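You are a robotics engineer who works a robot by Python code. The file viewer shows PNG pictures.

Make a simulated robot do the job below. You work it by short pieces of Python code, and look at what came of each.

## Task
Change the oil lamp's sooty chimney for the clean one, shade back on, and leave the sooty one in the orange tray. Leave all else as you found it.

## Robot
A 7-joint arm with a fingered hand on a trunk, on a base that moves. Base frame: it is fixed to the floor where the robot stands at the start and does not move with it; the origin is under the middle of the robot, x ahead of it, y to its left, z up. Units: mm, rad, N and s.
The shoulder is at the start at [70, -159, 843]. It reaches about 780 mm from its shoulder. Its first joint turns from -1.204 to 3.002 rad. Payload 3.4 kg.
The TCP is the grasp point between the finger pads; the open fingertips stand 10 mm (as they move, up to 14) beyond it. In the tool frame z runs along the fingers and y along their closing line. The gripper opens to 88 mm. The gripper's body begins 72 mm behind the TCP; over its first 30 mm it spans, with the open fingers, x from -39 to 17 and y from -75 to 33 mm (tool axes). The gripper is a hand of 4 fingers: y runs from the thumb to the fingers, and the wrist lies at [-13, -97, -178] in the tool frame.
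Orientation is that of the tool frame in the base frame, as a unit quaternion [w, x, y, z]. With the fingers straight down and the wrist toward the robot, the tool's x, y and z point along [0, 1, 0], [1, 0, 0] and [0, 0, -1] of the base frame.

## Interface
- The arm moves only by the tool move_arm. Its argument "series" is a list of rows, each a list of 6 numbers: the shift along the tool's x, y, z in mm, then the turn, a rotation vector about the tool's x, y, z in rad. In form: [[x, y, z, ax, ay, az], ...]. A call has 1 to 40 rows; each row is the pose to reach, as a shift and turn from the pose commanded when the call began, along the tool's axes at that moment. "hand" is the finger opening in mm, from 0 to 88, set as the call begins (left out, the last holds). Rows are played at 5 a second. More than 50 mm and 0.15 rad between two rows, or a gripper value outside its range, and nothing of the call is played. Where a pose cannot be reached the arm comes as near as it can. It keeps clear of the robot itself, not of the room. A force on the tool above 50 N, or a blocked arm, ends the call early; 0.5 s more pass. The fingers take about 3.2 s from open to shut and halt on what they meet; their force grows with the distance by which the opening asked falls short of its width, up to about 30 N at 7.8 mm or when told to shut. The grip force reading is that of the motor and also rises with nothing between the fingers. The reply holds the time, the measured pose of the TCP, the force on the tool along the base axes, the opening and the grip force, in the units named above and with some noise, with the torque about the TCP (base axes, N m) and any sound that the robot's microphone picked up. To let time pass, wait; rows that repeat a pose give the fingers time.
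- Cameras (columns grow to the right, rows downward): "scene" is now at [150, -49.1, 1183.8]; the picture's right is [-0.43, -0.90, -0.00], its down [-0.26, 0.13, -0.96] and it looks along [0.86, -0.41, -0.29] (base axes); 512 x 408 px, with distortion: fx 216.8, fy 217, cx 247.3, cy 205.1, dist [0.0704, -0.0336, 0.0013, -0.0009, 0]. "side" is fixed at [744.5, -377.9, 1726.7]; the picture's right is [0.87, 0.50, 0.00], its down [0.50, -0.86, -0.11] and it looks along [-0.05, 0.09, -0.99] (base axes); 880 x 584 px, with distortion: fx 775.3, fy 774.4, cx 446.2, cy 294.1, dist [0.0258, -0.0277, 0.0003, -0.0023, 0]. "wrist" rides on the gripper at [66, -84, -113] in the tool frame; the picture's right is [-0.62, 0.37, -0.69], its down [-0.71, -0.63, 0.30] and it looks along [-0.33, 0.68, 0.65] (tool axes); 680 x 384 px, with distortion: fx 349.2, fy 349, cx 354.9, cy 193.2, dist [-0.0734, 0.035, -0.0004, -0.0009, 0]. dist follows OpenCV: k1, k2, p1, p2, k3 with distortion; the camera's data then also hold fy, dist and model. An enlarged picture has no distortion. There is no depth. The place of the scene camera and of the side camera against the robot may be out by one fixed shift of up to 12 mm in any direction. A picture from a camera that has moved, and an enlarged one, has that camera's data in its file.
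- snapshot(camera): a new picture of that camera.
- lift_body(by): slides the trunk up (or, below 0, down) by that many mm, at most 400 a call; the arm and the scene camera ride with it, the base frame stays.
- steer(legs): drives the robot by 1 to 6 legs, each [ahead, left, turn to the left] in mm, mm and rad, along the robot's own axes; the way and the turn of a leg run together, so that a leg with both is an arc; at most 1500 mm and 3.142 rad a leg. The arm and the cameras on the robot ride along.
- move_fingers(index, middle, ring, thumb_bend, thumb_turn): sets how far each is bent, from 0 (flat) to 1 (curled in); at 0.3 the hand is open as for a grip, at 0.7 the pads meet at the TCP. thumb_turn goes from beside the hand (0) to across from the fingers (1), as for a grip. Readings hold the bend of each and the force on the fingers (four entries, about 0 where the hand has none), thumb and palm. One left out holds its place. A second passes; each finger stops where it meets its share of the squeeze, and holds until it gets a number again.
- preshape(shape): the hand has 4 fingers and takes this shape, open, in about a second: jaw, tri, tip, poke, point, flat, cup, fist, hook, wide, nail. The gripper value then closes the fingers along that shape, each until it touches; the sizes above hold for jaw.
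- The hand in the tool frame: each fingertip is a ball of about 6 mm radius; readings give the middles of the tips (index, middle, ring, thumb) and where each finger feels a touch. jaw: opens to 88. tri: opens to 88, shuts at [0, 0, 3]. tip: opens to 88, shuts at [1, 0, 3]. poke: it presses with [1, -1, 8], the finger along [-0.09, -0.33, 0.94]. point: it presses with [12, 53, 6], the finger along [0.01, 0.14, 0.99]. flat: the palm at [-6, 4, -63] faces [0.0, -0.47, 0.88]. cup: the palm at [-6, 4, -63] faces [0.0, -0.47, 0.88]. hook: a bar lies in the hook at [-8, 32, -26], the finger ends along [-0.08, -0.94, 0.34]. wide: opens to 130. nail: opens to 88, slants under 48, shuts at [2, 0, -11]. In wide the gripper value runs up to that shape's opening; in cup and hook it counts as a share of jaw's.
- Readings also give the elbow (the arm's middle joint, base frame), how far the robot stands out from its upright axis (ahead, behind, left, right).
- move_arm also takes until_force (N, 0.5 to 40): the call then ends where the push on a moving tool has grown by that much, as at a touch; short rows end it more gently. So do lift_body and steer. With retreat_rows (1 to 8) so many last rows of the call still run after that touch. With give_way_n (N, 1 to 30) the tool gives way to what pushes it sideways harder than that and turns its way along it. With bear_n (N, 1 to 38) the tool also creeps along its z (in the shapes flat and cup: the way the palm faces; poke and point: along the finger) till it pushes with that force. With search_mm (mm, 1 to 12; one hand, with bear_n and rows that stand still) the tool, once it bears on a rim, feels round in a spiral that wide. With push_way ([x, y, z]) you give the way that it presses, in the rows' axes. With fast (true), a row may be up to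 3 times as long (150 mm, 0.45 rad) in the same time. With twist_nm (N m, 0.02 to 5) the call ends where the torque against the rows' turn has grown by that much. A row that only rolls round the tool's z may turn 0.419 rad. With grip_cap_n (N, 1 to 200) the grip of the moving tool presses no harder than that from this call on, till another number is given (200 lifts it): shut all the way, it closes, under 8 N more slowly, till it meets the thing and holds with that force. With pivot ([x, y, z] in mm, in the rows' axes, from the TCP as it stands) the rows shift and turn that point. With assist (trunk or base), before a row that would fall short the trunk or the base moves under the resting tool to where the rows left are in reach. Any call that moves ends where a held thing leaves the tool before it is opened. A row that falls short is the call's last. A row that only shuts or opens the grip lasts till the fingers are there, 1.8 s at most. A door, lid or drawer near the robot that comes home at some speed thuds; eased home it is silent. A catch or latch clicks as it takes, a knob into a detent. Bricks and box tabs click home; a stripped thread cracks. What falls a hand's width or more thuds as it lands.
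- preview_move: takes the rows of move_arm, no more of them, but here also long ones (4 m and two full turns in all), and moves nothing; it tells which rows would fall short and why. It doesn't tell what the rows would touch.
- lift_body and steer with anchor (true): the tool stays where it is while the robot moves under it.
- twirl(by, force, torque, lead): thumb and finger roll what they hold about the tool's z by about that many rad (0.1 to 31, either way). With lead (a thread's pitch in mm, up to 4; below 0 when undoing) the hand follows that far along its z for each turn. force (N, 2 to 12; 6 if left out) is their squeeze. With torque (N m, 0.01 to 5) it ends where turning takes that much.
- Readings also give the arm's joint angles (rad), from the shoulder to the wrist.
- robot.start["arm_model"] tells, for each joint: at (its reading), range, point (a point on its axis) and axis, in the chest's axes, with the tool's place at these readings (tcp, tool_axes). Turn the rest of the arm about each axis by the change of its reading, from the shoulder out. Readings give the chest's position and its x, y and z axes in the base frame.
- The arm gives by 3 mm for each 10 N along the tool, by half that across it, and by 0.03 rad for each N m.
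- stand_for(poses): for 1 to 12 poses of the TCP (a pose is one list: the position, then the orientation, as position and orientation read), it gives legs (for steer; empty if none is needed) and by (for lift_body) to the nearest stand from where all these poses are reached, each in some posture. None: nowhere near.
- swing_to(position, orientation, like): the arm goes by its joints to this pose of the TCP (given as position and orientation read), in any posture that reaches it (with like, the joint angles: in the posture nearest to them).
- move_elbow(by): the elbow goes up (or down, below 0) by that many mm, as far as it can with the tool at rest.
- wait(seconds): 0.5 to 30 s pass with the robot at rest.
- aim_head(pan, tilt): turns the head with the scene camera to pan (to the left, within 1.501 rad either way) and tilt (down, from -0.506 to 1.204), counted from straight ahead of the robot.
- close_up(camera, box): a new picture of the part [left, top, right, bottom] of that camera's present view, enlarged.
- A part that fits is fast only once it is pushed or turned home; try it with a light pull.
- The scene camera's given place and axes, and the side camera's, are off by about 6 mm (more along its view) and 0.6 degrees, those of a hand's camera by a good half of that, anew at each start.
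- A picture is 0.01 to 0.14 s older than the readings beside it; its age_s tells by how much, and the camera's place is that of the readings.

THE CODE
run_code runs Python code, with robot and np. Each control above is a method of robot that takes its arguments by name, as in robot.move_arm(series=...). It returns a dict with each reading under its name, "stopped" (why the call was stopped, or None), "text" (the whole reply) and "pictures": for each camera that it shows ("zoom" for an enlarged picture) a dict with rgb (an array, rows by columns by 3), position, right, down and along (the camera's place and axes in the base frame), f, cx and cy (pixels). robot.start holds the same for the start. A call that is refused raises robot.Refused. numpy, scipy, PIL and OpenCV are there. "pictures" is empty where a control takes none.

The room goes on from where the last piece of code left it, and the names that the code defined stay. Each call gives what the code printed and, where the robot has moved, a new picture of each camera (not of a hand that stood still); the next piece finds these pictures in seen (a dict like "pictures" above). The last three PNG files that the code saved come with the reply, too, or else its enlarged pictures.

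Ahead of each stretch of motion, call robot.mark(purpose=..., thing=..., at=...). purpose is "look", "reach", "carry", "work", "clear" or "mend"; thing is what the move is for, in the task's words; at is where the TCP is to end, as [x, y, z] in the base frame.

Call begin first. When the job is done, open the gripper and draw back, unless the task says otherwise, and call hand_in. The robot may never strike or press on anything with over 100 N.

Request:
begin()

```text
The code runs in /workdir/runs/start0.
time: 0.0
position: [427.9, -342.4, 1124.8]
orientation: [0.0, 0.708, 0.706, 0.0]
ft_force: [-0.1, 0.9, -0.2]
wrist_torque: [-0.02, 0.01, -0.01]
opening: 87.5
grip_force: 0.1
shape: jaw
bend: [0.3, 0.3, 0.3, 0.3, 0.97]
finger forces: [0.1, 0.0, 0.0, 0.0, 0.0, 0.0]
fingertips: [[5.2, 49.2, 1.6], [-8.8, 49.7, 3.7], [-22.8, 50.0, -0.1], [-0.2, -50.0, 1.1]]
joint angles: [2.854, 0.169, -0.721, 0.56, 0.478, -1.71, -0.515]
elbow: [168.6, -226.0, 1098.3]
trunk travel left (down, up): [-465.0, 375.0]
robot x, y, heading: [-0.2, -2.3, 0.001]
stands out: [493.0, 225.0, 222.0, 404.0]
chest position: [-0.1, -1.3, 842.1]
chest axes: [[1.0, 0.0, -0.0002], [0.0, 1.0, 0.0013], [0.0002, -0.0013, 1.0]]
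head pan, tilt: [-0.445, 0.297]
at 0 s; pictures: scene, wrist, side
```

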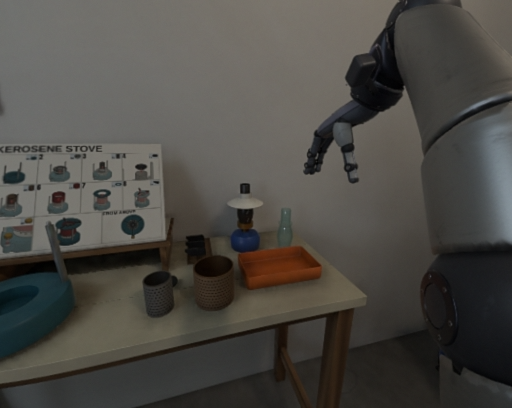

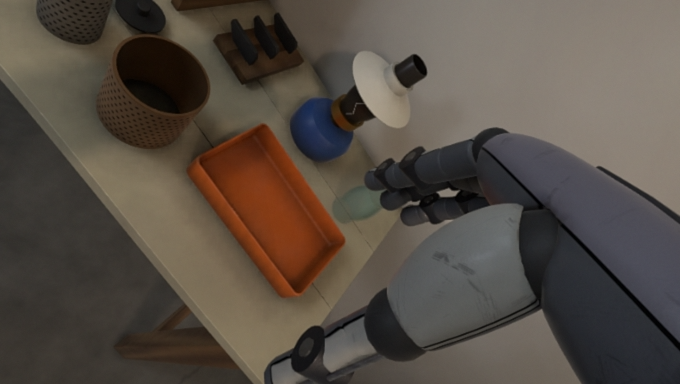

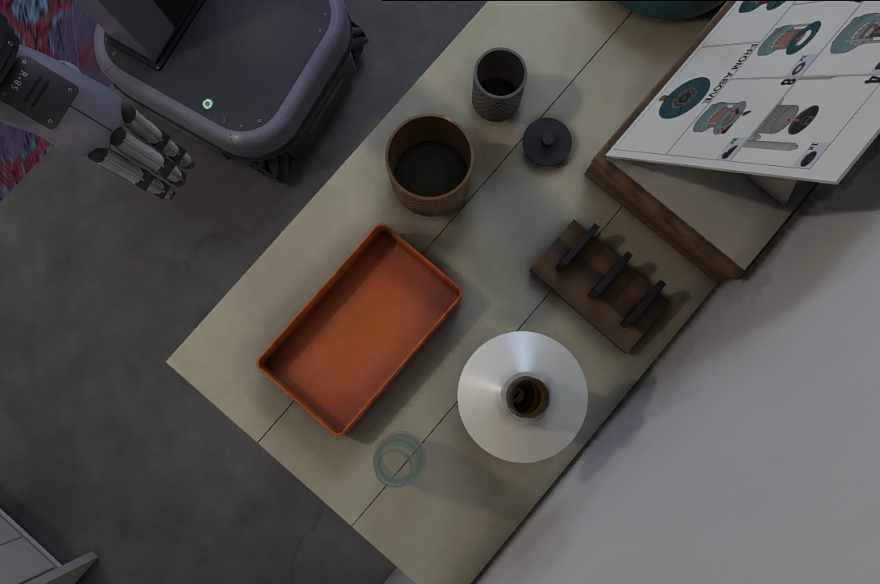

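```python
import json
print(robot.start.keys())
print(robot.start['arm_model'])
for k,v in robot.start['pictures'].items():
    print(k,{a:b for a,b in v.items() if a!='rgb'})
from PIL import Image
z1=robot.close_up(camera='scene',box=[205,175,305,265])
print({a:b for a,b in z1['pictures']['zoom'].items() if a!='rgb'}, z1['pictures']['zoom']['rgb'].shape)
z2=robot.close_up(camera='side',box=[360,320,600,500])
z3=robot.close_up(camera='wrist',box=[270,30,450,240])
```

```text
dict_keys(['stopped', 'text', 'time', 'position', 'orientation', 'ft_force', 'wrist_torque', 'opening', 'grip_force', 'shape', 'bend', 'finger forces', 'fingertips', 'joint angles', 'elbow', 'trunk travel left (down, up)', 'robot x, y, heading', 'stands out', 'chest position', 'chest axes', 'head pan, tilt', 'pictures', 'arm_model'])
{'at': [2.85292, 0.1686, -0.72117, 0.56112, 0.47857, -1.71025, -0.51574], 'range': [[-1.15192, 2.96706], [-0.40143, 2.56563], [-2.56563, 2.56563], [0.03491, 2.51327], [-2.86234, 2.86234], [-2.00713, 2.00713], [-3.00197, 3.00197]], 'point': [[69.8, -91.0, 0.4], [69.8, -157.7, 0.5], [93.3, -171.7, 79.8], [167.9, -222.9, 255.8], [212.0, -255.3, 336.9], [332.0, -352.2, 462.2], [365.1, -352.3, 418.3]], 'axis': [[0.0, -1.0, 0.0013], [0.9587, -0.0004, -0.2845], [0.2804, -0.1666, 0.9453], [0.6688, 0.7403, -0.068], [0.6038, -0.4876, 0.6306], [-0.3939, -0.8703, -0.2957], [0.6023, -0.0015, -0.7982]], 'slides': [False, False, False, False, False, False, False], 'tcp': [429.0, -339.9, 284.4], 'tool_axes': [[0.0003, 1.0, -0.0016], [1.0, -0.0003, 0.0006], [0.0006, -0.0016, -1.0]]}
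scene {'position': array([ 150. ,  -49.1, 1183.8]), 'right': array([-0.4302, -0.9027, -0.0011]), 'down': array([-0.2639,  0.1269, -0.9562]), 'along': array([ 0.8633, -0.4111, -0.2928]), 'f': 216.8, 'cx': 247.3, 'cy': 205.1, 'fy': 217.0, 'dist': array([ 0.0704, -0.0336,  0.0013, -0.0009,  0.    ]), 'model': 'radial', 'age_s': 0.043}
wrist {'position': array([ 345.5, -276.5, 1238.8]), 'right': array([ 0.3671, -0.6205,  0.693 ]), 'down': array([-0.6307, -0.7136, -0.3049]), 'along': array([ 0.6837, -0.3252, -0.6534]), 'f': 349.2, 'cx': 354.9, 'cy': 193.2, 'fy': 349.0, 'dist': array([-0.0734,  0.035 , -0.0004, -0.0009,  0.    ]), 'model': 'radial', 'age_s': 0.032}
side {'position': array([ 744.5, -377.9, 1726.7]), 'right': array([0.8669, 0.4986, 0.    ]), 'down': array([ 0.4956, -0.8618, -0.1082]), 'along': array([-0.0539,  0.0938, -0.9941]), 'f': 775.3, 'cx': 446.2, 'cy': 294.1, 'fy': 774.4, 'dist': array([ 0.0258, -0.0277,  0.0003, -0.0023,  0.    ]), 'model': 'radial', 'age_s': 0.087}
{'position': array([ 150. ,  -49.1, 1183.8]), 'right': array([-0.4302, -0.9027, -0.0011]), 'down': array([-0.2639,  0.1269, -0.9562]), 'along': array([ 0.8633, -0.4111, -0.2928]), 'f': 992.0, 'cx': 220.9, 'cy': 137.6, 'age_s': 0.043} (410, 512, 3)
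at 0 s; pictures: 002_zoom.png, 003_zoom.png, 004_zoom.png
```

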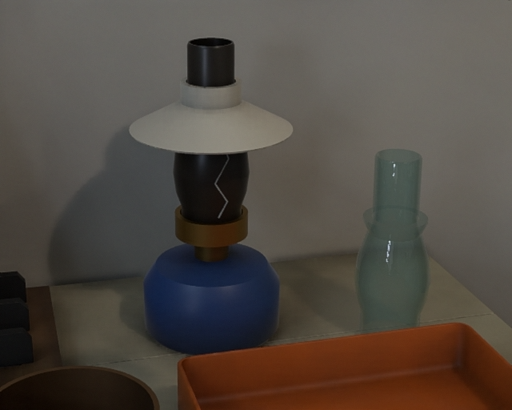

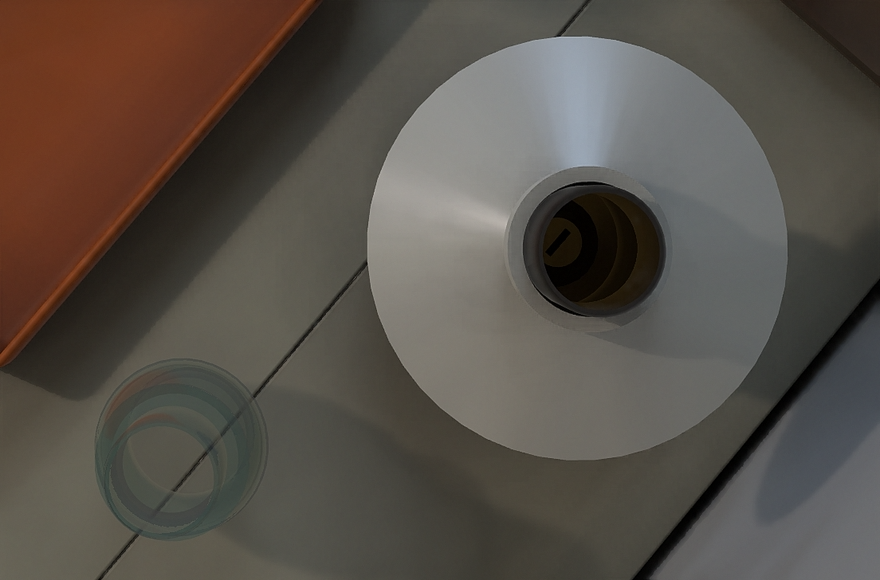

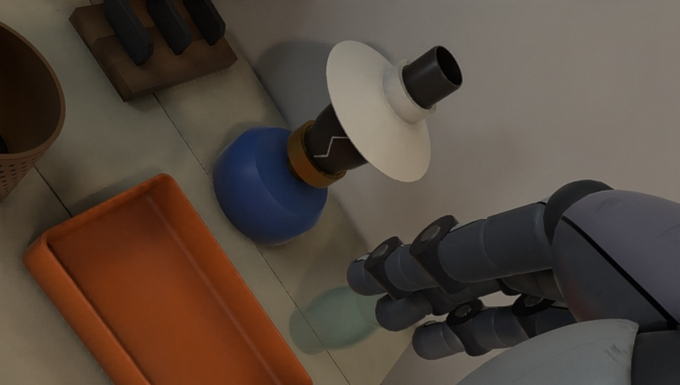

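```python
import cv2
from scipy.spatial.transform import Rotation as Rot
from scipy.optimize import least_squares
def ray(c,u,v):
    if 'dist' in c and c.get('dist') is not None:
        K=np.array([[c['f'],0,c['cx']],[0,c.get('fy',c['f']),c['cy']],[0,0,1]])
        p=cv2.undistortPoints(np.array([[[u,v]]],float),K,np.array(c['dist'],float))[0,0]
    else:
        p=[(u-c['cx'])/c['f'],(v-c['cy'])/c['f']]
    d=np.array(c['right'])*p[0]+np.array(c['down'])*p[1]+np.array(c['along'])
    return np.array(c['position'],float),d/np.linalg.norm(d)
def proj(c,P):
    P=np.atleast_2d(P).astype(float)-np.array(c['position'])
    X=np.stack([P@np.array(c['right']),P@np.array(c['down']),P@np.array(c['along'])],1)
    K=np.array([[c['f'],0,c['cx']],[0,c.get('fy',c['f']),c['cy']],[0,0,1]])
    d=np.array(c['dist'],float) if c.get('dist') is not None else np.zeros(5)
    return cv2.projectPoints(X,np.zeros(3),np.zeros(3),K,d)[0][:,0]
def onz(c,u,v,z):
    o,d=ray(c,u,v); return o+d*(z-o[2])/d[2]
def tri(obs):
    A=np.zeros((3,3));b=np.zeros(3)
    rs=[ray(*o) for o in obs]
    for o,d in rs:
        M=np.eye(3)-np.outer(d,d);A+=M;b+=M@o
    P=np.linalg.solve(A,b)
    return P,[float(np.linalg.norm(np.cross(P-o,d))) for o,d in rs]
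def zoom(cam,box):
    return robot.close_up(camera=cam,box=box)['pictures']['zoom']
S0=robot.start['pictures']
Zs=z1['pictures']['zoom'];Zt=z2['pictures']['zoom'];Zw=z3['pictures']['zoom']
Zs1=zoom('scene',[222,178,268,224])
Zs2=zoom('scene',[262,203,308,250])
Zw1=zoom('wrist',[320,40,435,140])
for n,z in (('a',Zs1),('b',Zs2),('c',Zw1)):
    print(z['f'],z['cx'],z['cy'],z['rgb'].shape)
    im=Image.fromarray(z['rgb']); im=im.resize((im.width*2,im.height*2),Image.BICUBIC)
    im=Image.fromarray((255*(np.asarray(im)/255.)**0.65).astype(np.uint8)); im.save(n+'.png')
```

```text
1932.8 276.2 241.3 (410, 512, 3)
1899.0 -73.1 18.3 (410, 512, 3)
1312.0 253.1 585.1 (385, 680, 3)
at 0 s; pictures: a.png, b.png, c.png
```

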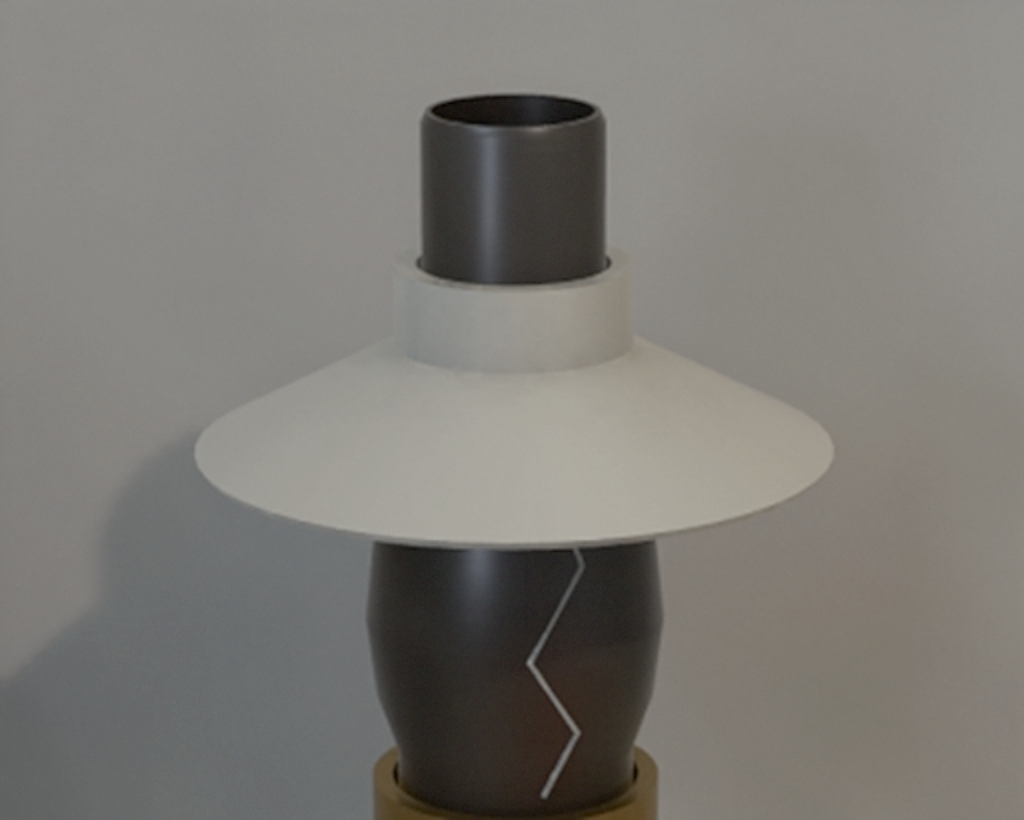

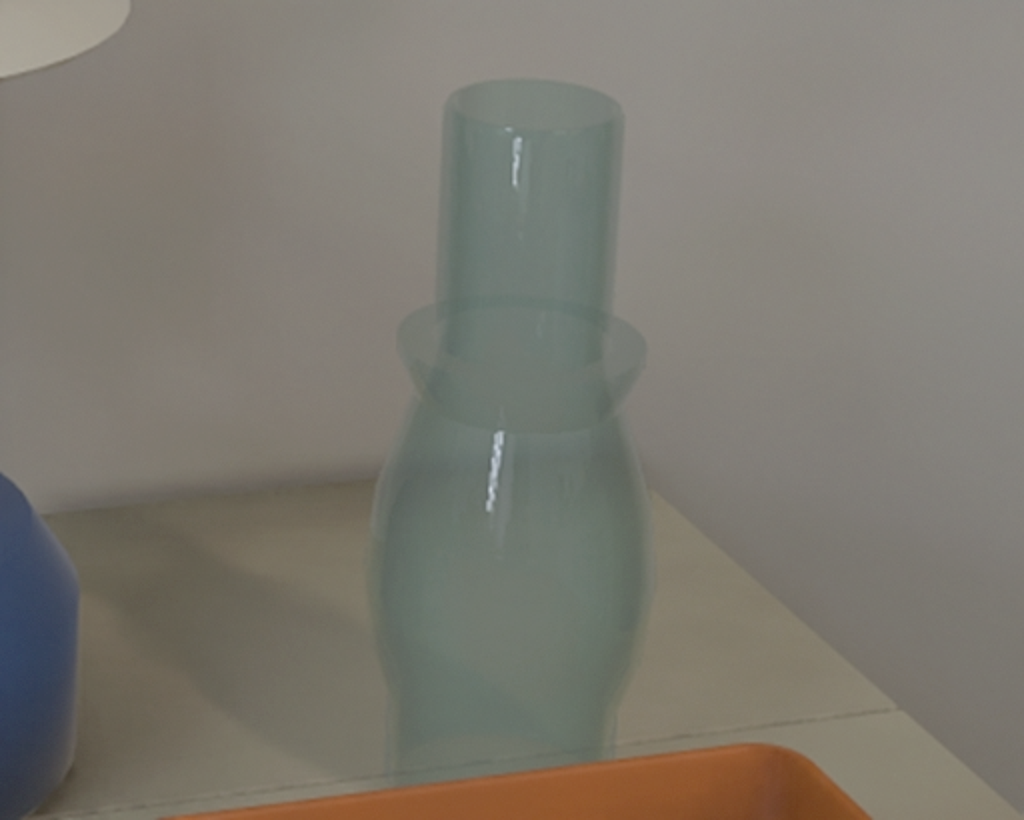

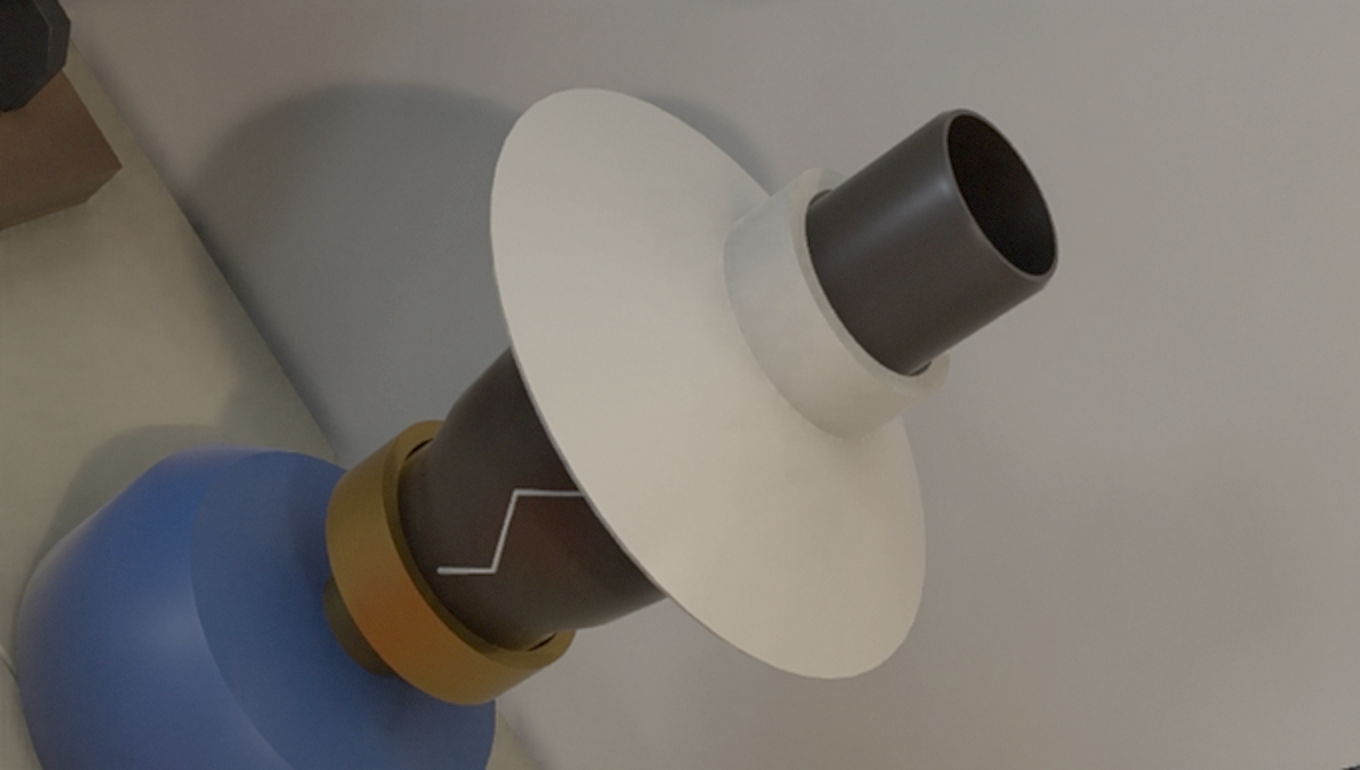

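```python
np.set_printoptions(precision=1,suppress=True,linewidth=160)
top=[(Zs1,513/2,110/2),(Zt,601,250),(Zw1,1001/2,194/2)]
print('sooty top',tri(top),tri(top[:2]),tri(top[1:]))
sh=[(Zs1,514/2,452/2),(Zt,577.5,248.5),(Zw1,707/2,383/2)]
print('shade rim',tri(sh),tri(sh[:2]),tri(sh[1:]))
cl=[(Zs2,534/2,104/2),(Zt,166,478)]
print('clean top',tri(cl))
sc,sd,wr=S0['scene'],S0['side'],S0['wrist']
print('table corner',tri([(sc,367,296),(sd,166.5,361.5)]))
print('tray corners')
for a,b,c in [((238,253),(463,293),(263,123)),((303,246),(339,436),(346,241)),((322,266),(257,364),(287,298)),((245,277),(383,223),(187,170))]:
    print(tri([(sc,*a),(sd,*b),(wr,*c)]),tri([(sd,*b),(wr,*c)]))
print('seam', tri([(Zs2,900/2,709/2),(sd,352,526),(wr,374,250)]),tri([(sd,352,526),(wr,374,250)]))
print('seam', tri([(sd,258,442),(wr,331,308)]))
Zt1=zoom('side',[360,420,440,500])
Zt2=zoom('side',[80,90,220,220])
Zs3=zoom('scene',[290,120,375,195])
```

```text
sooty top (array([ 817.2, -358.2, 1038.5]), [4.448565975205071, 2.7201998391893003, 5.340444290709543]) (array([ 816.6, -356.7, 1034.3]), [1.394040713392905, 1.3940407133930701]) (array([ 815.7, -358.1, 1044.3]), [2.4591879927425953, 2.4591879927426583])
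shade rim (array([ 818.2, -358.2,  968. ]), [3.2042297192171545, 1.8730154435425905, 3.7345425000942245]) (array([ 817.6, -357.3,  965.1]), [1.1355891147164778, 1.135589114716468]) (array([ 817.1, -358. ,  972.7]), [1.4990340557063953, 1.499034055706424])
clean top (array([ 743.8, -480.5,  948.5]), [1.6501848903421532, 1.6501848903420682])
table corner (array([ 446. , -526.1,  797.8]), [0.5549806803822059, 0.5549806803822996])
tray corners
(array([ 712.4, -284.3,  840.5]), [0.1906366952403887, 0.74233628461308, 0.5783850732900755]) (array([ 712.5, -284.2,  840.6]), [0.6580514851437222, 0.6580514851437717])
(array([ 670. , -499.5,  840. ]), [5.078429807793251, 6.004997788090595, 4.6931115252833076]) (array([ 670.7, -496.8,  846. ]), [4.192886634979499, 4.192886634979869])
(array([ 545.6, -471.1,  834.8]), [4.7023565816010455, 3.26659130955397, 6.6714554678290146]) (array([ 545.2, -473.9,  821.3]), [1.4482253462154584, 1.4482253462155668])
(array([ 587.3, -259.1,  832.6]), [10.553122962652711, 3.069149411487029, 13.03734956119019]) (array([ 586.2, -260.3,  813.6]), [5.102594247474146, 5.102594247474093])
seam (array([ 735. , -582.6,  801.2]), [4.228813943151584, 2.8951147132958273, 6.071024886983951]) (array([ 733.6, -580.2,  810.2]), [2.808063931178228, 2.808063931178062])
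seam (array([ 589.2, -553.7,  805.6]), [3.130695373234177, 3.1306953732343485])
at 0 s; pictures: 008_zoom.png, 009_zoom.png, 010_zoom.png
```

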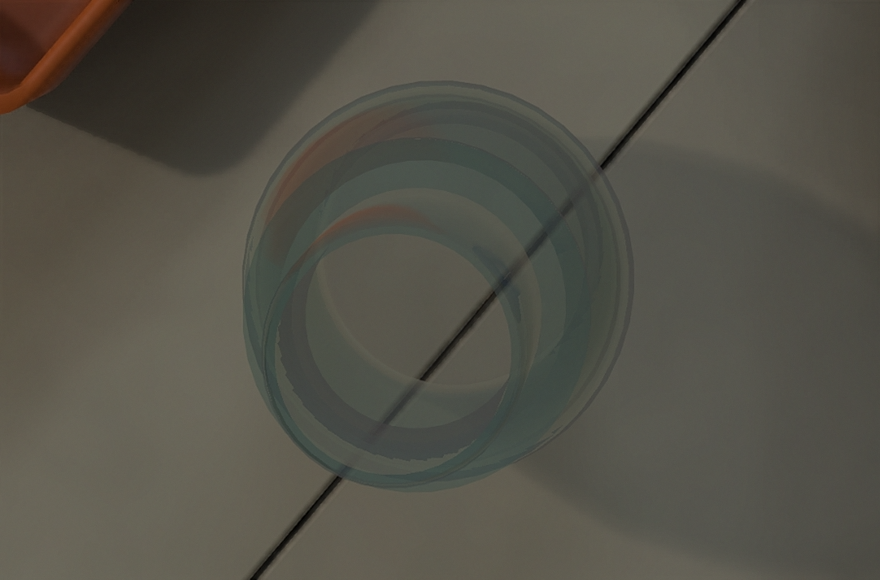

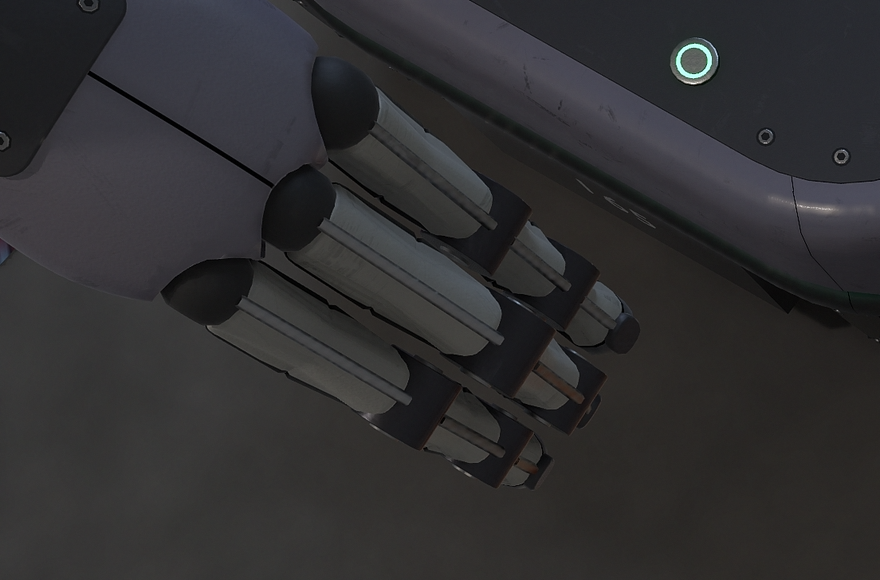

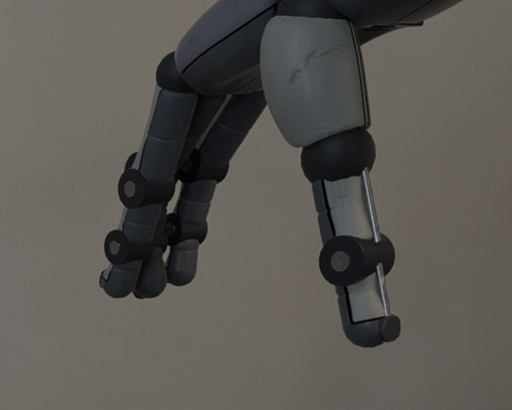

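```python
zt=801
def ortho(c,z,x0=150,x1=1050,y0=-700,y1=200,s=1.0):
    xs=np.arange(x1,x0,-1/s); ys=np.arange(y1,y0,-1/s)
    X,Y=np.meshgrid(xs,ys,indexing='ij')
    uv=proj(c,np.stack([X.ravel(),Y.ravel(),np.full(X.size,z)],1)).reshape(X.shape+(2,)).astype(np.float32)
    im=cv2.remap(c['rgb'],uv[...,0],uv[...,1],cv2.INTER_LINEAR)
    im=(255*(im/255.)**0.7).astype(np.uint8).copy()
    for x in range(int(np.ceil(x0/100))*100,x1,100):
        cv2.line(im,(0,int((x1-x)*s)),(im.shape[1],int((x1-x)*s)),(255,255,0),1);cv2.putText(im,str(x),(2,int((x1-x)*s)-2),0,0.4,(255,255,0))
    for y in range(int(np.ceil(y0/100))*100,y1,100):
        cv2.line(im,(int((y1-y)*s),0),(int((y1-y)*s),im.shape[0]),(255,255,0),1);cv2.putText(im,str(y),(int((y1-y)*s)+2,12),0,0.4,(255,255,0))
    return im
Image.fromarray(ortho(sd,zt)).save('a.png')
Image.fromarray((255*(cv2.resize(sc['rgb'],None,fx=2,fy=2,interpolation=cv2.INTER_CUBIC)/255.)**0.6).astype(np.uint8)).save('b.png')
for p in [(455,515),(590,65),(503,225),(487,0),(720,283),(472,584)]: print(p,onz(sd,*p,zt))
for z in (0,150,250): print(z,onz(sd,290,178,z),onz(sd,368,40,z),onz(sd,300,125,z),onz(sd,345,50,z),onz(sd,200,137,z))
Zb=zoom('scene',[0,135,180,265])
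Image.fromarray((255*(cv2.resize(Zb['rgb'],None,fx=2,fy=2,interpolation=cv2.INTER_CUBIC)/255.)**0.6).astype(np.uint8)).save('c.png')
```

```text
(455, 515) [ 832.3 -509.6  801. ]
(590, 65) [706.5  46.2 801. ]
(503, 225) [ 712. -183.  801.]
(487, 0) [554.3  55.8 801. ]
(720, 283) [ 973.  -114.7  801. ]
(472, 584) [ 887.7 -566.8  801. ]
0 [ 211.  -161.5    0. ] [198.7 208.9   0. ] [166.8 -43.7   0. ] [164.9 161.5   0. ] [ -15.3 -181.8   -0. ]
150 [ 257.3 -180.3  150. ] [246.1 157.9 150. ] [217.  -72.8 150. ] [215.3 114.6 150. ] [  50.7 -198.8  150. ]
250 [ 288.2 -192.8  250. ] [277.8 123.9 250. ] [250.4 -92.1 250. ] [248.9  83.4 250. ] [  94.7 -210.2  250. ]
at 0 s; pictures: a.png, b.png, c.png
```

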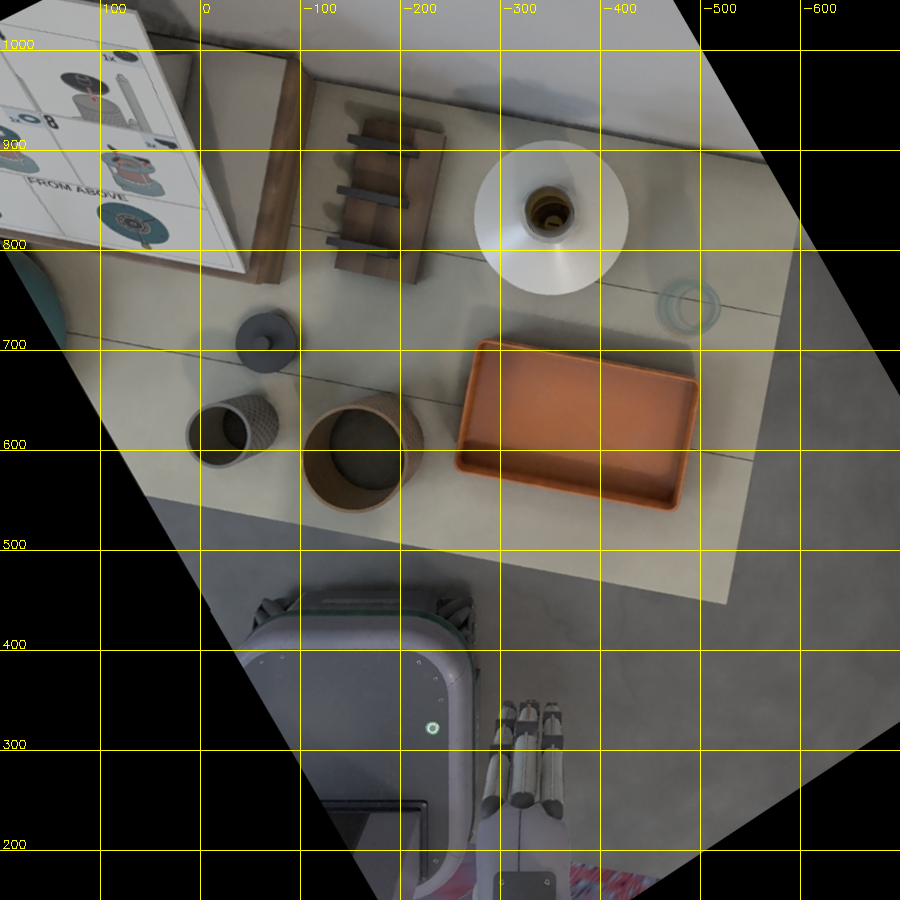

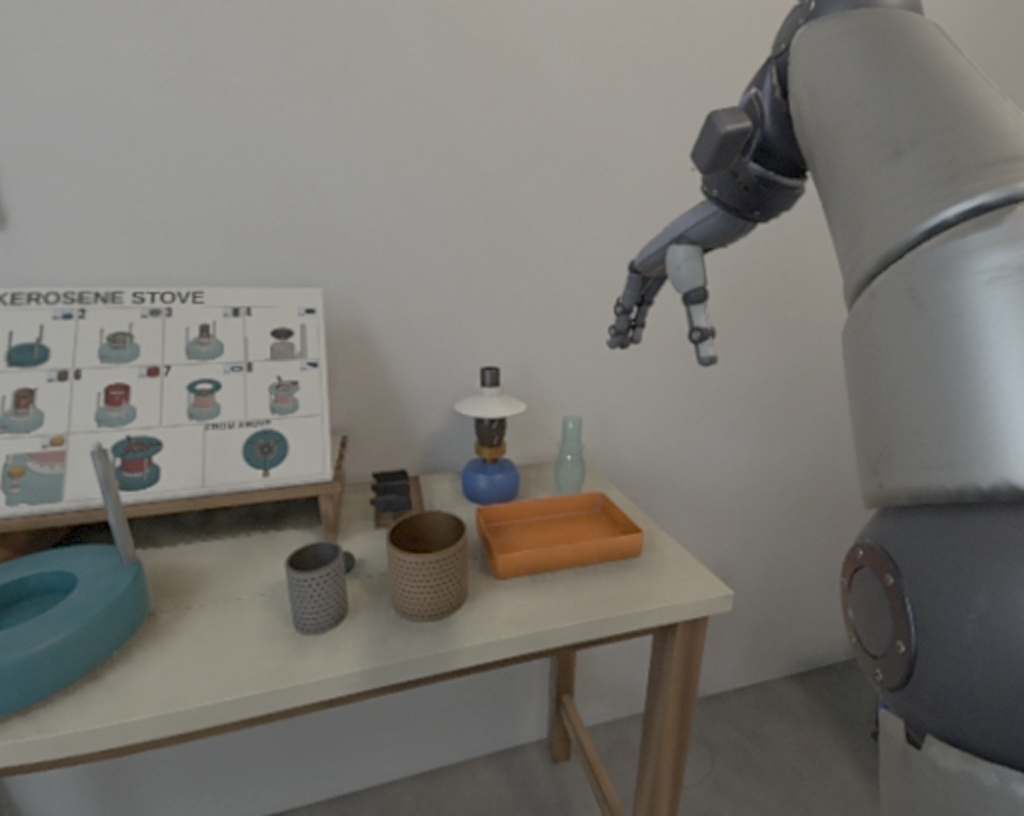

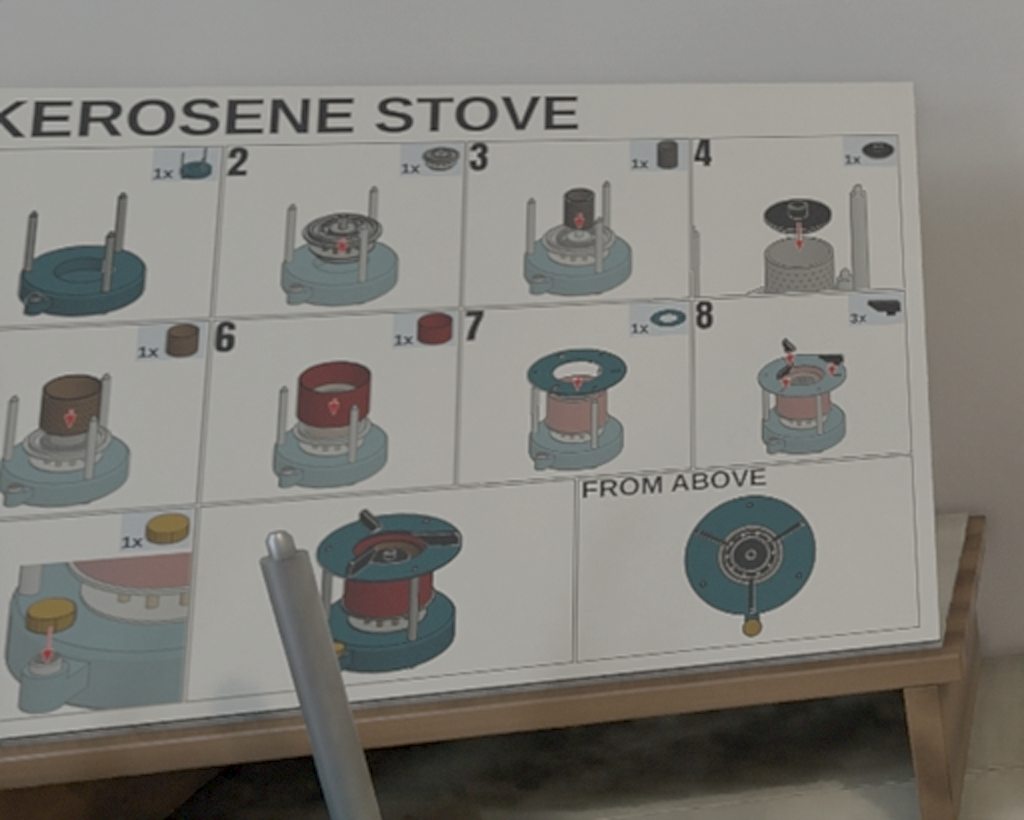

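```python
def Rdown(yaw):
    return Rot.from_euler('z',yaw).as_matrix()@np.array([[0,1,0],[1,0,0],[0,0,-1.]])
def quat(R):
    q=Rot.from_matrix(R).as_quat(); return [float(q[3]),float(q[0]),float(q[1]),float(q[2])]
def Rof(r):
    q=r['orientation']; return Rot.from_quat([q[1],q[2],q[3],q[0]]).as_matrix()
poses=[[817,-358,1005]+quat(Rdown(-0.2)),[817,-358,1110]+quat(Rdown(-0.2)),[744,-481,935]+quat(Rdown(-0.2)),[744,-481,1080]+quat(Rdown(-0.2)),[630,-360,940]+quat(Rdown(-0.2)),[660,55,835]+quat(Rdown(0.3)),[660,55,1050]+quat(Rdown(0.3))]
print(robot.stand_for(poses=poses))
Image.fromarray(ortho(sc,zt,x0=450,x1=950,y0=-300,y1=400,s=1.4)).save('a.png')
for z in (880,890,900,910,920,930): print(z,onz(Zt,558,243,z))
print(onz(Zt,601,250,1038),onz(Zt,577.5,248.5,968))
for z in (850,870,890): print('post foot',onz(sc,65,281,z))
for z in (1000,1020,1040): print('post top',onz(sc,49,223,z))
print('grey cup top',tri([(sc,158,278),(sd,500,71)]),'brown',tri([(sc,213.5,266),(sd,430,156)]))
print('board corner',tri([(sc,161,144),(sd,838,184)]),tri([(sc,166,240),(sd,607,156)]))
Zc=zoom('side',[470,0,740,180])
Image.fromarray((255*(Zc['rgb']/255.)**0.6).astype(np.uint8)).save('b.png')
```

```text
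{'stopped': None, 'text': 'legs: [[300.0, 0.0, 0.0]]\nby: 300.0', 'legs': [[300.0, 0.0, 0.0]], 'by': 300.0, 'pictures': {}}
880 [ 819.8 -355.6  880. ]
890 [ 818.9 -355.8  890. ]
900 [ 818.  -356.1  900. ]
910 [ 817.1 -356.4  910. ]
920 [ 816.2 -356.6  920. ]
930 [ 815.3 -356.9  930. ]
[ 816.8 -355.5 1038. ] [ 817.8 -356.4  968. ]
post foot [761.  148.5 850. ]
post foot [724.4 136.7 870. ]
post foot [687.8 124.8 890. ]
post top [ 762.   148.7 1000. ]
post top [ 695.4  127.2 1020. ]
post top [ 628.8  105.7 1040. ]
grey cup top (array([624.6, -49.5, 881.3]), [1.9187660603453816, 1.9187660603452774]) brown (array([ 606.1, -174.2,  886.4]), [0.6631533653340607, 0.6631533653340612])
board corner (array([ 923.5, -112. , 1166. ]), [1.8845158353489864, 1.8845158353490354]) (array([775.9, -83.1, 901.3]), [2.172649571911597, 2.1726495719115815])
at 0 s; pictures: scene, wrist, side, a.png, b.png
```

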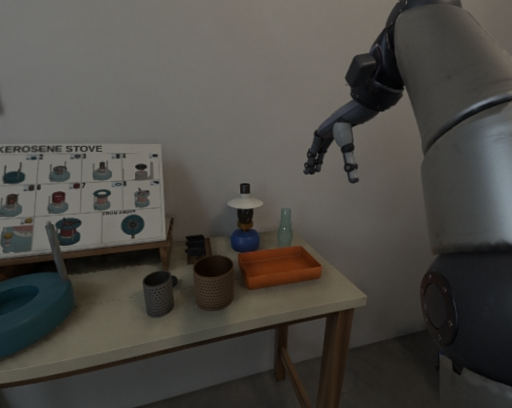

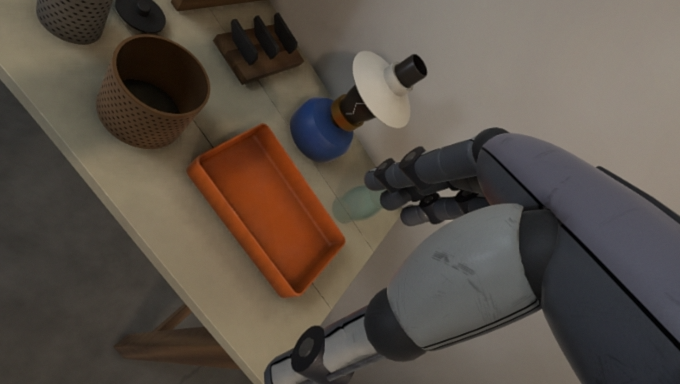

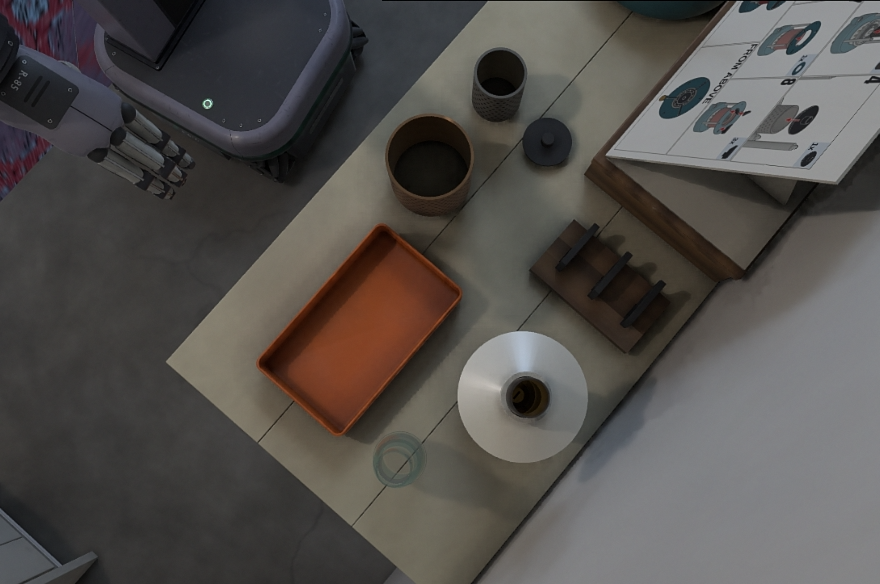

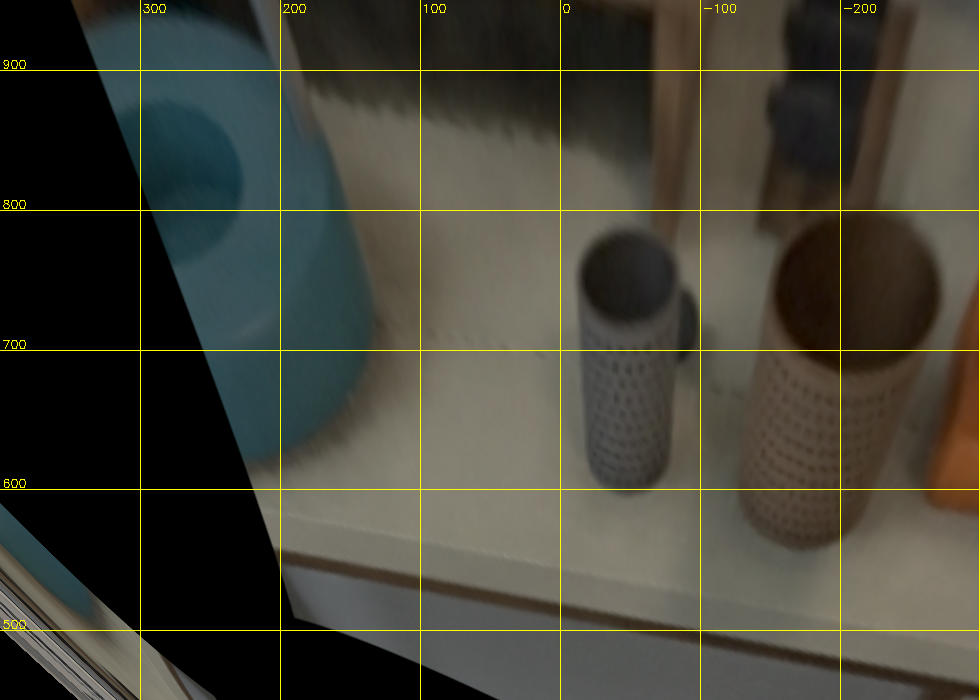

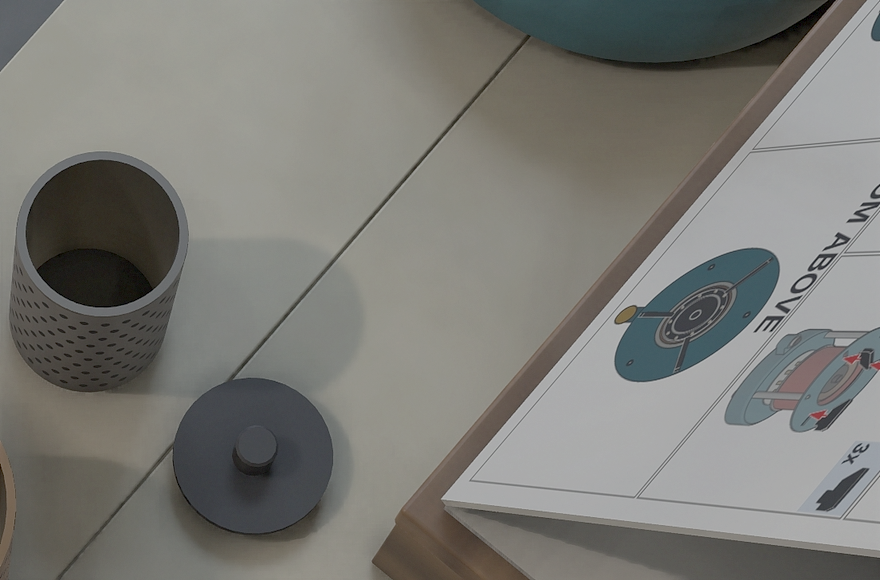

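```python
np.set_printoptions(precision=2,suppress=True,linewidth=160)
AM=robot.start['arm_model']
q0=np.array(AM['at']);PT=np.array(AM['point']);AX=np.array(AM['axis']);AX/=np.linalg.norm(AX,axis=1)[:,None];RG=np.array(AM['range'])
def fk(q):
    R=np.eye(3);t=np.zeros(3);pts=[]
    for i in range(7):
        pts.append(R@PT[i]+t)
        Ri=Rot.from_rotvec(AX[i]*(q[i]-q0[i])).as_matrix()
        t=t+R@(PT[i]-Ri@PT[i]);R=R@Ri
    return R@np.array(AM['tcp'])+t,R@np.array(AM['tool_axes']).T,np.array(pts)
def ik(p,R,chest,qi,w=0.3):
    mid=RG.mean(1);h=(RG[:,1]-RG[:,0])/2
    def f(q):
        a,b,_=fk(q)
        return np.r_[a+chest-p,300*Rot.from_matrix(b@R.T).as_rotvec(),w*(q-qi),w*((q-mid)/h)**3]
    s=least_squares(f,np.clip(qi,RG[:,0]+1e-3,RG[:,1]-1e-3),bounds=(RG[:,0],RG[:,1]))
    return s.x,np.linalg.norm(s.fun[:6])
for chest in ([260,0,1142],):
    q=q0.copy()
    for dz in range(0,301,50):
        q,e=ik(np.array([428,-342,1125.]),Rdown(0),np.array([0,0,842+dz]),q);print(dz,q,round(e,1),fk(q)[2][3]+[0,0,842+dz])
    for p,y in [([817,-358,1080],-.1),([817,-358,1010],-.1),([655,60,1050],.4),([655,60,838],.4),([817,-358,1030],-.1),([630,-350,940],-.1),([744,-481,940],-.1),([744,-481,1090],-.1)]:
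        q,e=ik(np.array(p,float),Rdown(y),np.array(chest),q);print(p,y,q,round(e,1),fk(q)[2][3]+chest)
```

```text
0 [ 2.85  0.16 -0.77  0.57  0.52 -1.71 -0.53] 0.0 [ 168.12 -221.31 1098.12]
50 [ 2.92 -0.02 -0.89  1.04  0.65 -1.5  -0.72] 0.0 [ 147.49 -173.61 1162.25]
100 [ 2.9  -0.14 -0.98  1.32  0.78 -1.38 -0.89] 0.0 [ 151.38 -141.27 1211.07]
150 [ 2.86 -0.22 -1.03  1.54  0.9  -1.29 -1.04] 0.0 [ 160.99 -119.91 1255.77]
200 [ 2.82 -0.26 -1.03  1.71  1.   -1.19 -1.17] 0.0 [ 170.32 -108.89 1300.51]
250 [ 2.79 -0.26 -0.99  1.85  1.09 -1.08 -1.3 ] 0.0 [ 178.5  -107.63 1346.92]
300 [ 2.77 -0.23 -0.93  1.97  1.18 -0.96 -1.43] 0.0 [ 187.25 -115.56 1394.46]
[817, -358, 1080] -0.1 [ 2.43 -0.08 -0.81  1.52  1.21 -0.81 -1.13] 0.0 [ 527.75 -154.9  1342.16]
[817, -358, 1010] -0.1 [ 2.39  0.02 -0.66  1.59  1.3  -0.62 -1.3 ] 0.0 [ 537.47 -179.91 1330.74]
[655, 60, 1050] 0.4 [ 2.97 -0.    0.65  2.22 -1.03 -0.27  1.14] 0.0 [ 400.69 -140.02 1414.  ]
[655, 60, 838] 0.4 [ 1.95  0.2   0.77  2.16 -2.51 -0.89  2.04] 0.0 [ 595.98 -193.05 1225.88]
[817, -358, 1030] -0.1 [ 2.18  1.24  1.01  1.58 -1.65 -1.    0.46] 0.0 [ 430.88 -414.68 1195.38]
[630, -350, 940] -0.1 [ 1.98  2.01  1.17  2.31 -2.01 -1.08  0.5 ] 0.0 [ 247.89 -422.51 1095.42]
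[744, -481, 940] -0.1 [ 1.93  1.57  1.14  1.51 -1.6  -0.85  0.05] 0.0 [ 357.2  -437.51 1140.33]
[744, -481, 1090] -0.1 [ 2.15  1.49  1.35  1.42 -1.59 -1.28  0.02] 0.0 [ 375.62 -434.16 1165.38]
at 0 s; pictures: none, as the robot has not moved
```

```python
rng=np.random.default_rng(0)
def allik(p,R,chest,n=40):
    out=[]
    for i in range(n):
        q,e=ik(np.array(p,float),R,np.array(chest),rng.uniform(RG[:,0],RG[:,1]),w=0.05)
        if e<0.5: out.append(q)
    out.sort(key=lambda q:q[2]);return out
chest=np.array([260,0,1142])
for q in allik([800,-358,1085],Rdown(0),chest): print(q,fk(q)[2][3]+chest)
print()
for q in allik([428,-342,1125],Rdown(0),[0,0,842]): print(q,fk(q)[2][3]+[0,0,842])
```

```text
[-0.5   1.99 -2.57  1.56 -1.36 -0.98  0.26] [ 412.36 -407.   1242.9 ]
[-0.78  1.89 -2.17  1.56 -1.52 -1.11  0.28] [ 418.03 -416.26 1208.93]
[-1.08  1.85 -1.79  1.56 -1.61 -1.2   0.28] [ 423.9  -419.1  1185.71]
[ 1.82 -0.3  -1.64  1.56 -1.19  1.52  1.88] [ 596.18 -101.67 1212.96]
[ 1.89 -0.3  -1.56  1.56 -1.26  1.46  1.86] [ 591.15 -101.17 1229.44]
[ 2.33 -0.18 -1.01  1.56 -1.7   1.04  1.82] [ 543.1  -132.03 1323.88]
[ 2.38 -0.14 -0.95  1.56 -1.77  0.98  1.84] [ 535.   -140.55 1333.96]
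[ 2.82  0.55 -0.18  1.56  2.86  0.53  2.82] [ 431.68 -308.91 1356.53]
[ 2.82  0.59 -0.15  1.56  2.78  0.54  2.88] [ 428.87 -316.03 1352.66]
[ 2.83  0.63 -0.12  1.56  2.67  0.56  2.95] [ 425.61 -324.72 1347.38]
[ 2.83  0.66 -0.09  1.56  2.6   0.57  3.  ] [ 423.36 -331.11 1343.07]
[ 2.83  0.66 -0.09  1.56  2.6   0.57  3.  ] [ 423.36 -331.11 1343.07]
[ 2.83  0.66 -0.09  1.56  2.6   0.57  3.  ] [ 423.36 -331.11 1343.07]
[ 2.8   0.97  0.24  1.56 -1.11 -0.79  0.18] [ 410.81 -384.26 1287.96]
[ 2.78  1.    0.29  1.56 -1.16 -0.83  0.2 ] [ 410.52 -389.18 1280.17]
[ 2.75  1.05  0.36  1.56 -1.22 -0.87  0.22] [ 410.52 -395.24 1269.43]
[ 2.49  1.22  0.79  1.56  1.69  1.06 -2.87] [ 415.28 -413.23 1222.82]
[ 2.29  1.27  1.07  1.56  1.6   1.13 -2.86] [ 419.41 -417.28 1202.81]
[ 2.23  1.28  1.14  1.56 -1.56 -1.15  0.28] [ 420.59 -417.94 1198.03]
[ 2.03  1.3   1.38  1.56 -1.62 -1.21  0.28] [ 424.31 -419.18 1184.28]
[ 1.85  1.3   1.61  1.56 -1.67 -1.26  0.28] [ 428.05 -419.46 1172.21]
[ 1.73  1.3   1.75  1.56  1.44  1.29 -2.87] [ 430.61 -419.24 1164.63]
[ 1.7   1.29  1.79  1.56 -1.71 -1.29  0.27] [ 431.37 -419.11 1162.53]
[ 1.61  1.29  1.91  1.56 -1.73 -1.32  0.27] [ 433.66 -418.62 1156.29]
[ 1.53  1.28  2.    1.56  1.38  1.34 -2.88] [ 435.8  -417.99 1150.74]
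[ 1.47  1.27  2.09  1.56  1.36  1.36 -2.88] [ 437.82 -417.27 1145.74]
[ 1.43  1.26  2.13  1.56 -1.79 -1.37  0.26] [ 439.06 -416.77 1142.82]
[ 1.31  1.23  2.29  1.56  1.31  1.42 -2.89] [ 443.59 -414.62 1132.53]

[-0.3   2.57 -2.35  0.57  2.18  1.8   3.  ] [ 161.22 -292.69 1071.55]
[-0.3   2.57 -2.35  0.57  2.18  1.8   3.  ] [ 161.22 -292.69 1071.55]
[-0.3   2.57 -2.35  0.57  2.18  1.8   3.  ] [ 161.22 -292.69 1071.55]
[-0.3   2.57 -2.35  0.57  2.18  1.8   3.  ] [ 161.22 -292.69 1071.55]
[-0.3   2.57 -2.35  0.57  2.18  1.8   3.  ] [ 161.22 -292.69 1071.55]
[-0.37  2.52 -2.07  0.57 -1.2  -1.86 -0.1 ] [ 169.79 -299.57 1063.67]
[-0.39  2.51 -1.99  0.57 -1.26 -1.88 -0.1 ] [ 172.56 -300.92 1061.52]
[ 2.51  0.09 -1.95  0.57 -1.44  2.01  2.46] [ 224.35 -207.74 1071.99]
[ 2.51  0.09 -1.95  0.57 -1.44  2.01  2.46] [ 224.35 -207.74 1071.99]
[ 2.51  0.09 -1.95  0.57  1.7  -2.01 -0.69] [ 224.3  -207.78 1072.02]
[-0.49  2.49 -1.65  0.57 -1.54 -1.96 -0.08] [ 185.04 -303.98 1053.13]
[ 2.6   0.06 -1.64  0.57 -1.76  1.92  2.46] [ 210.06 -203.81 1081.78]
[-0.54  2.49 -1.51  0.57 -1.66 -1.99 -0.08] [ 190.79 -304.03 1049.84]
[ 2.65  0.06 -1.48  0.57 -1.91  1.87  2.47] [ 202.16 -203.92 1086.22]
[ 2.71  0.08 -1.3   0.57  1.05 -1.82 -0.65] [ 192.93 -205.87 1090.64]
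[ 2.73  0.08 -1.22  0.57 -2.17  1.8   2.51] [ 188.94 -207.2  1092.32]
[ 2.74  0.09 -1.19  0.57 -2.2   1.8   2.51] [ 187.78 -207.68 1092.77]
[ 2.8   0.12 -0.98  0.57  0.73 -1.75 -0.59] [ 177.5  -213.4  1096.18]
[ 2.82  0.13 -0.89  0.57  0.65 -1.73 -0.57] [ 173.54 -216.36 1097.16]
[ 2.85  0.16 -0.78  0.57  0.53 -1.71 -0.54] [ 168.72 -220.69 1098.04]
[ 2.94  0.33 -0.15  0.57 -0.1  -1.67 -0.36] [ 151.38 -251.73 1094.6 ]
[2.85 0.57 0.78 0.57 2.19 1.8  3.  ] [ 160.56 -292.52 1071.93]
[ 2.81  0.6   0.92  0.57 -1.07 -1.83 -0.12] [ 164.74 -296.31 1067.94]
[ 2.78  0.62  1.05  0.57 -1.18 -1.86 -0.11] [ 168.86 -299.1  1064.41]
[ 2.59  0.65  1.69  0.57 -1.7  -2.01 -0.08] [ 193.16 -303.88 1048.57]
at 0 s; pictures: none, as the robot has not moved
```

```python
qn,e=ik(np.array([790,-355,1095.]),Rdown(0),chest,np.array([2.0,1.3,1.4,1.56,-1.6,-1.2,0.28]))
for s in np.linspace(0,1,9):
    a,b,c=fk(q0+(qn-q0)*s);print(a+chest,b[:,2])
def show(r,keys=('stopped','time','position','orientation','ft_force','wrist_torque','opening','grip_force','finger forces','fingertips','joint angles','elbow')):
    for k in keys: print(k,':',r.get(k))
robot.mark(purpose='reach',thing='shade',at=[817,-358,1012])
r=robot.lift_body(by=300);show(r,('stopped','position','chest position'))
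r=robot.steer(legs=[[260,0,0]]);show(r,('stopped','position','chest position','robot x, y, heading'))
r=robot.aim_head(pan=-0.5,tilt=0.85);print(r['text'])
```

```text
[ 689.  -339.9 1426.4] [ 0. -0. -1.]
[ 724.02 -363.27 1322.05] [-0.22  0.14 -0.96]
[ 740.72 -364.44 1224.48] [-0.41  0.21 -0.89]
[ 745.62 -351.94 1144.12] [-0.54  0.22 -0.81]
[ 747.14 -334.57 1085.77] [-0.59  0.18 -0.78]
[ 752.18 -319.93 1050.89] [-0.57  0.13 -0.81]
[ 763.68 -314.76 1040.21] [-0.45  0.09 -0.89]
[ 779.1  -325.15 1054.72] [-0.26  0.06 -0.96]
[ 790. -355. 1095.] [ 0.  0. -1.]
stopped : None
position : [430.2, -343.0, 1424.5]
chest position : [0.8, -1.0, 1141.9]
stopped : None
position : [695.6, -342.0, 1424.8]
chest position : [265.0, -1.3, 1143.5]
robot x, y, heading : [264.7, 1.6, 0.006]
time: 7.9
position: [694.4, -342.3, 1425.6]
orientation: [-0.001, 0.706, 0.709, 0.0]
ft_force: [-0.7, 0.0, -0.3]
wrist_torque: [-0.02, -0.01, 0.0]
opening: 87.5
grip_force: 0.1
shape: jaw
bend: [0.3, 0.3, 0.3, 0.3, 0.97]
finger forces: [0.0, 0.0, 0.0, 0.0, 0.1, 0.0]
fingertips: [[5.2, 49.2, 1.6], [-8.8, 49.7, 3.7], [-22.8, 50.0, -0.1], [-0.2, -50.0, 1.1]]
joint angles: [2.852, 0.169, -0.721, 0.56, 0.478, -1.71, -0.515]
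elbow: [433.5, -222.1, 1399.8]
trunk travel left (down, up): [-765.0, 75.0]
robot x, y, heading: [264.8, 1.6, 0.006]
stands out: [494.0, 236.0, 225.0, 404.0]
chest position: [263.9, -1.5, 1142.3]
chest axes: [[1.0, 0.0037, -0.0002], [-0.0037, 1.0, 0.0013], [0.0002, -0.0013, 1.0]]
head pan, tilt: [-0.499, 0.85]
at 8 s; pictures: scene, wrist, side
```

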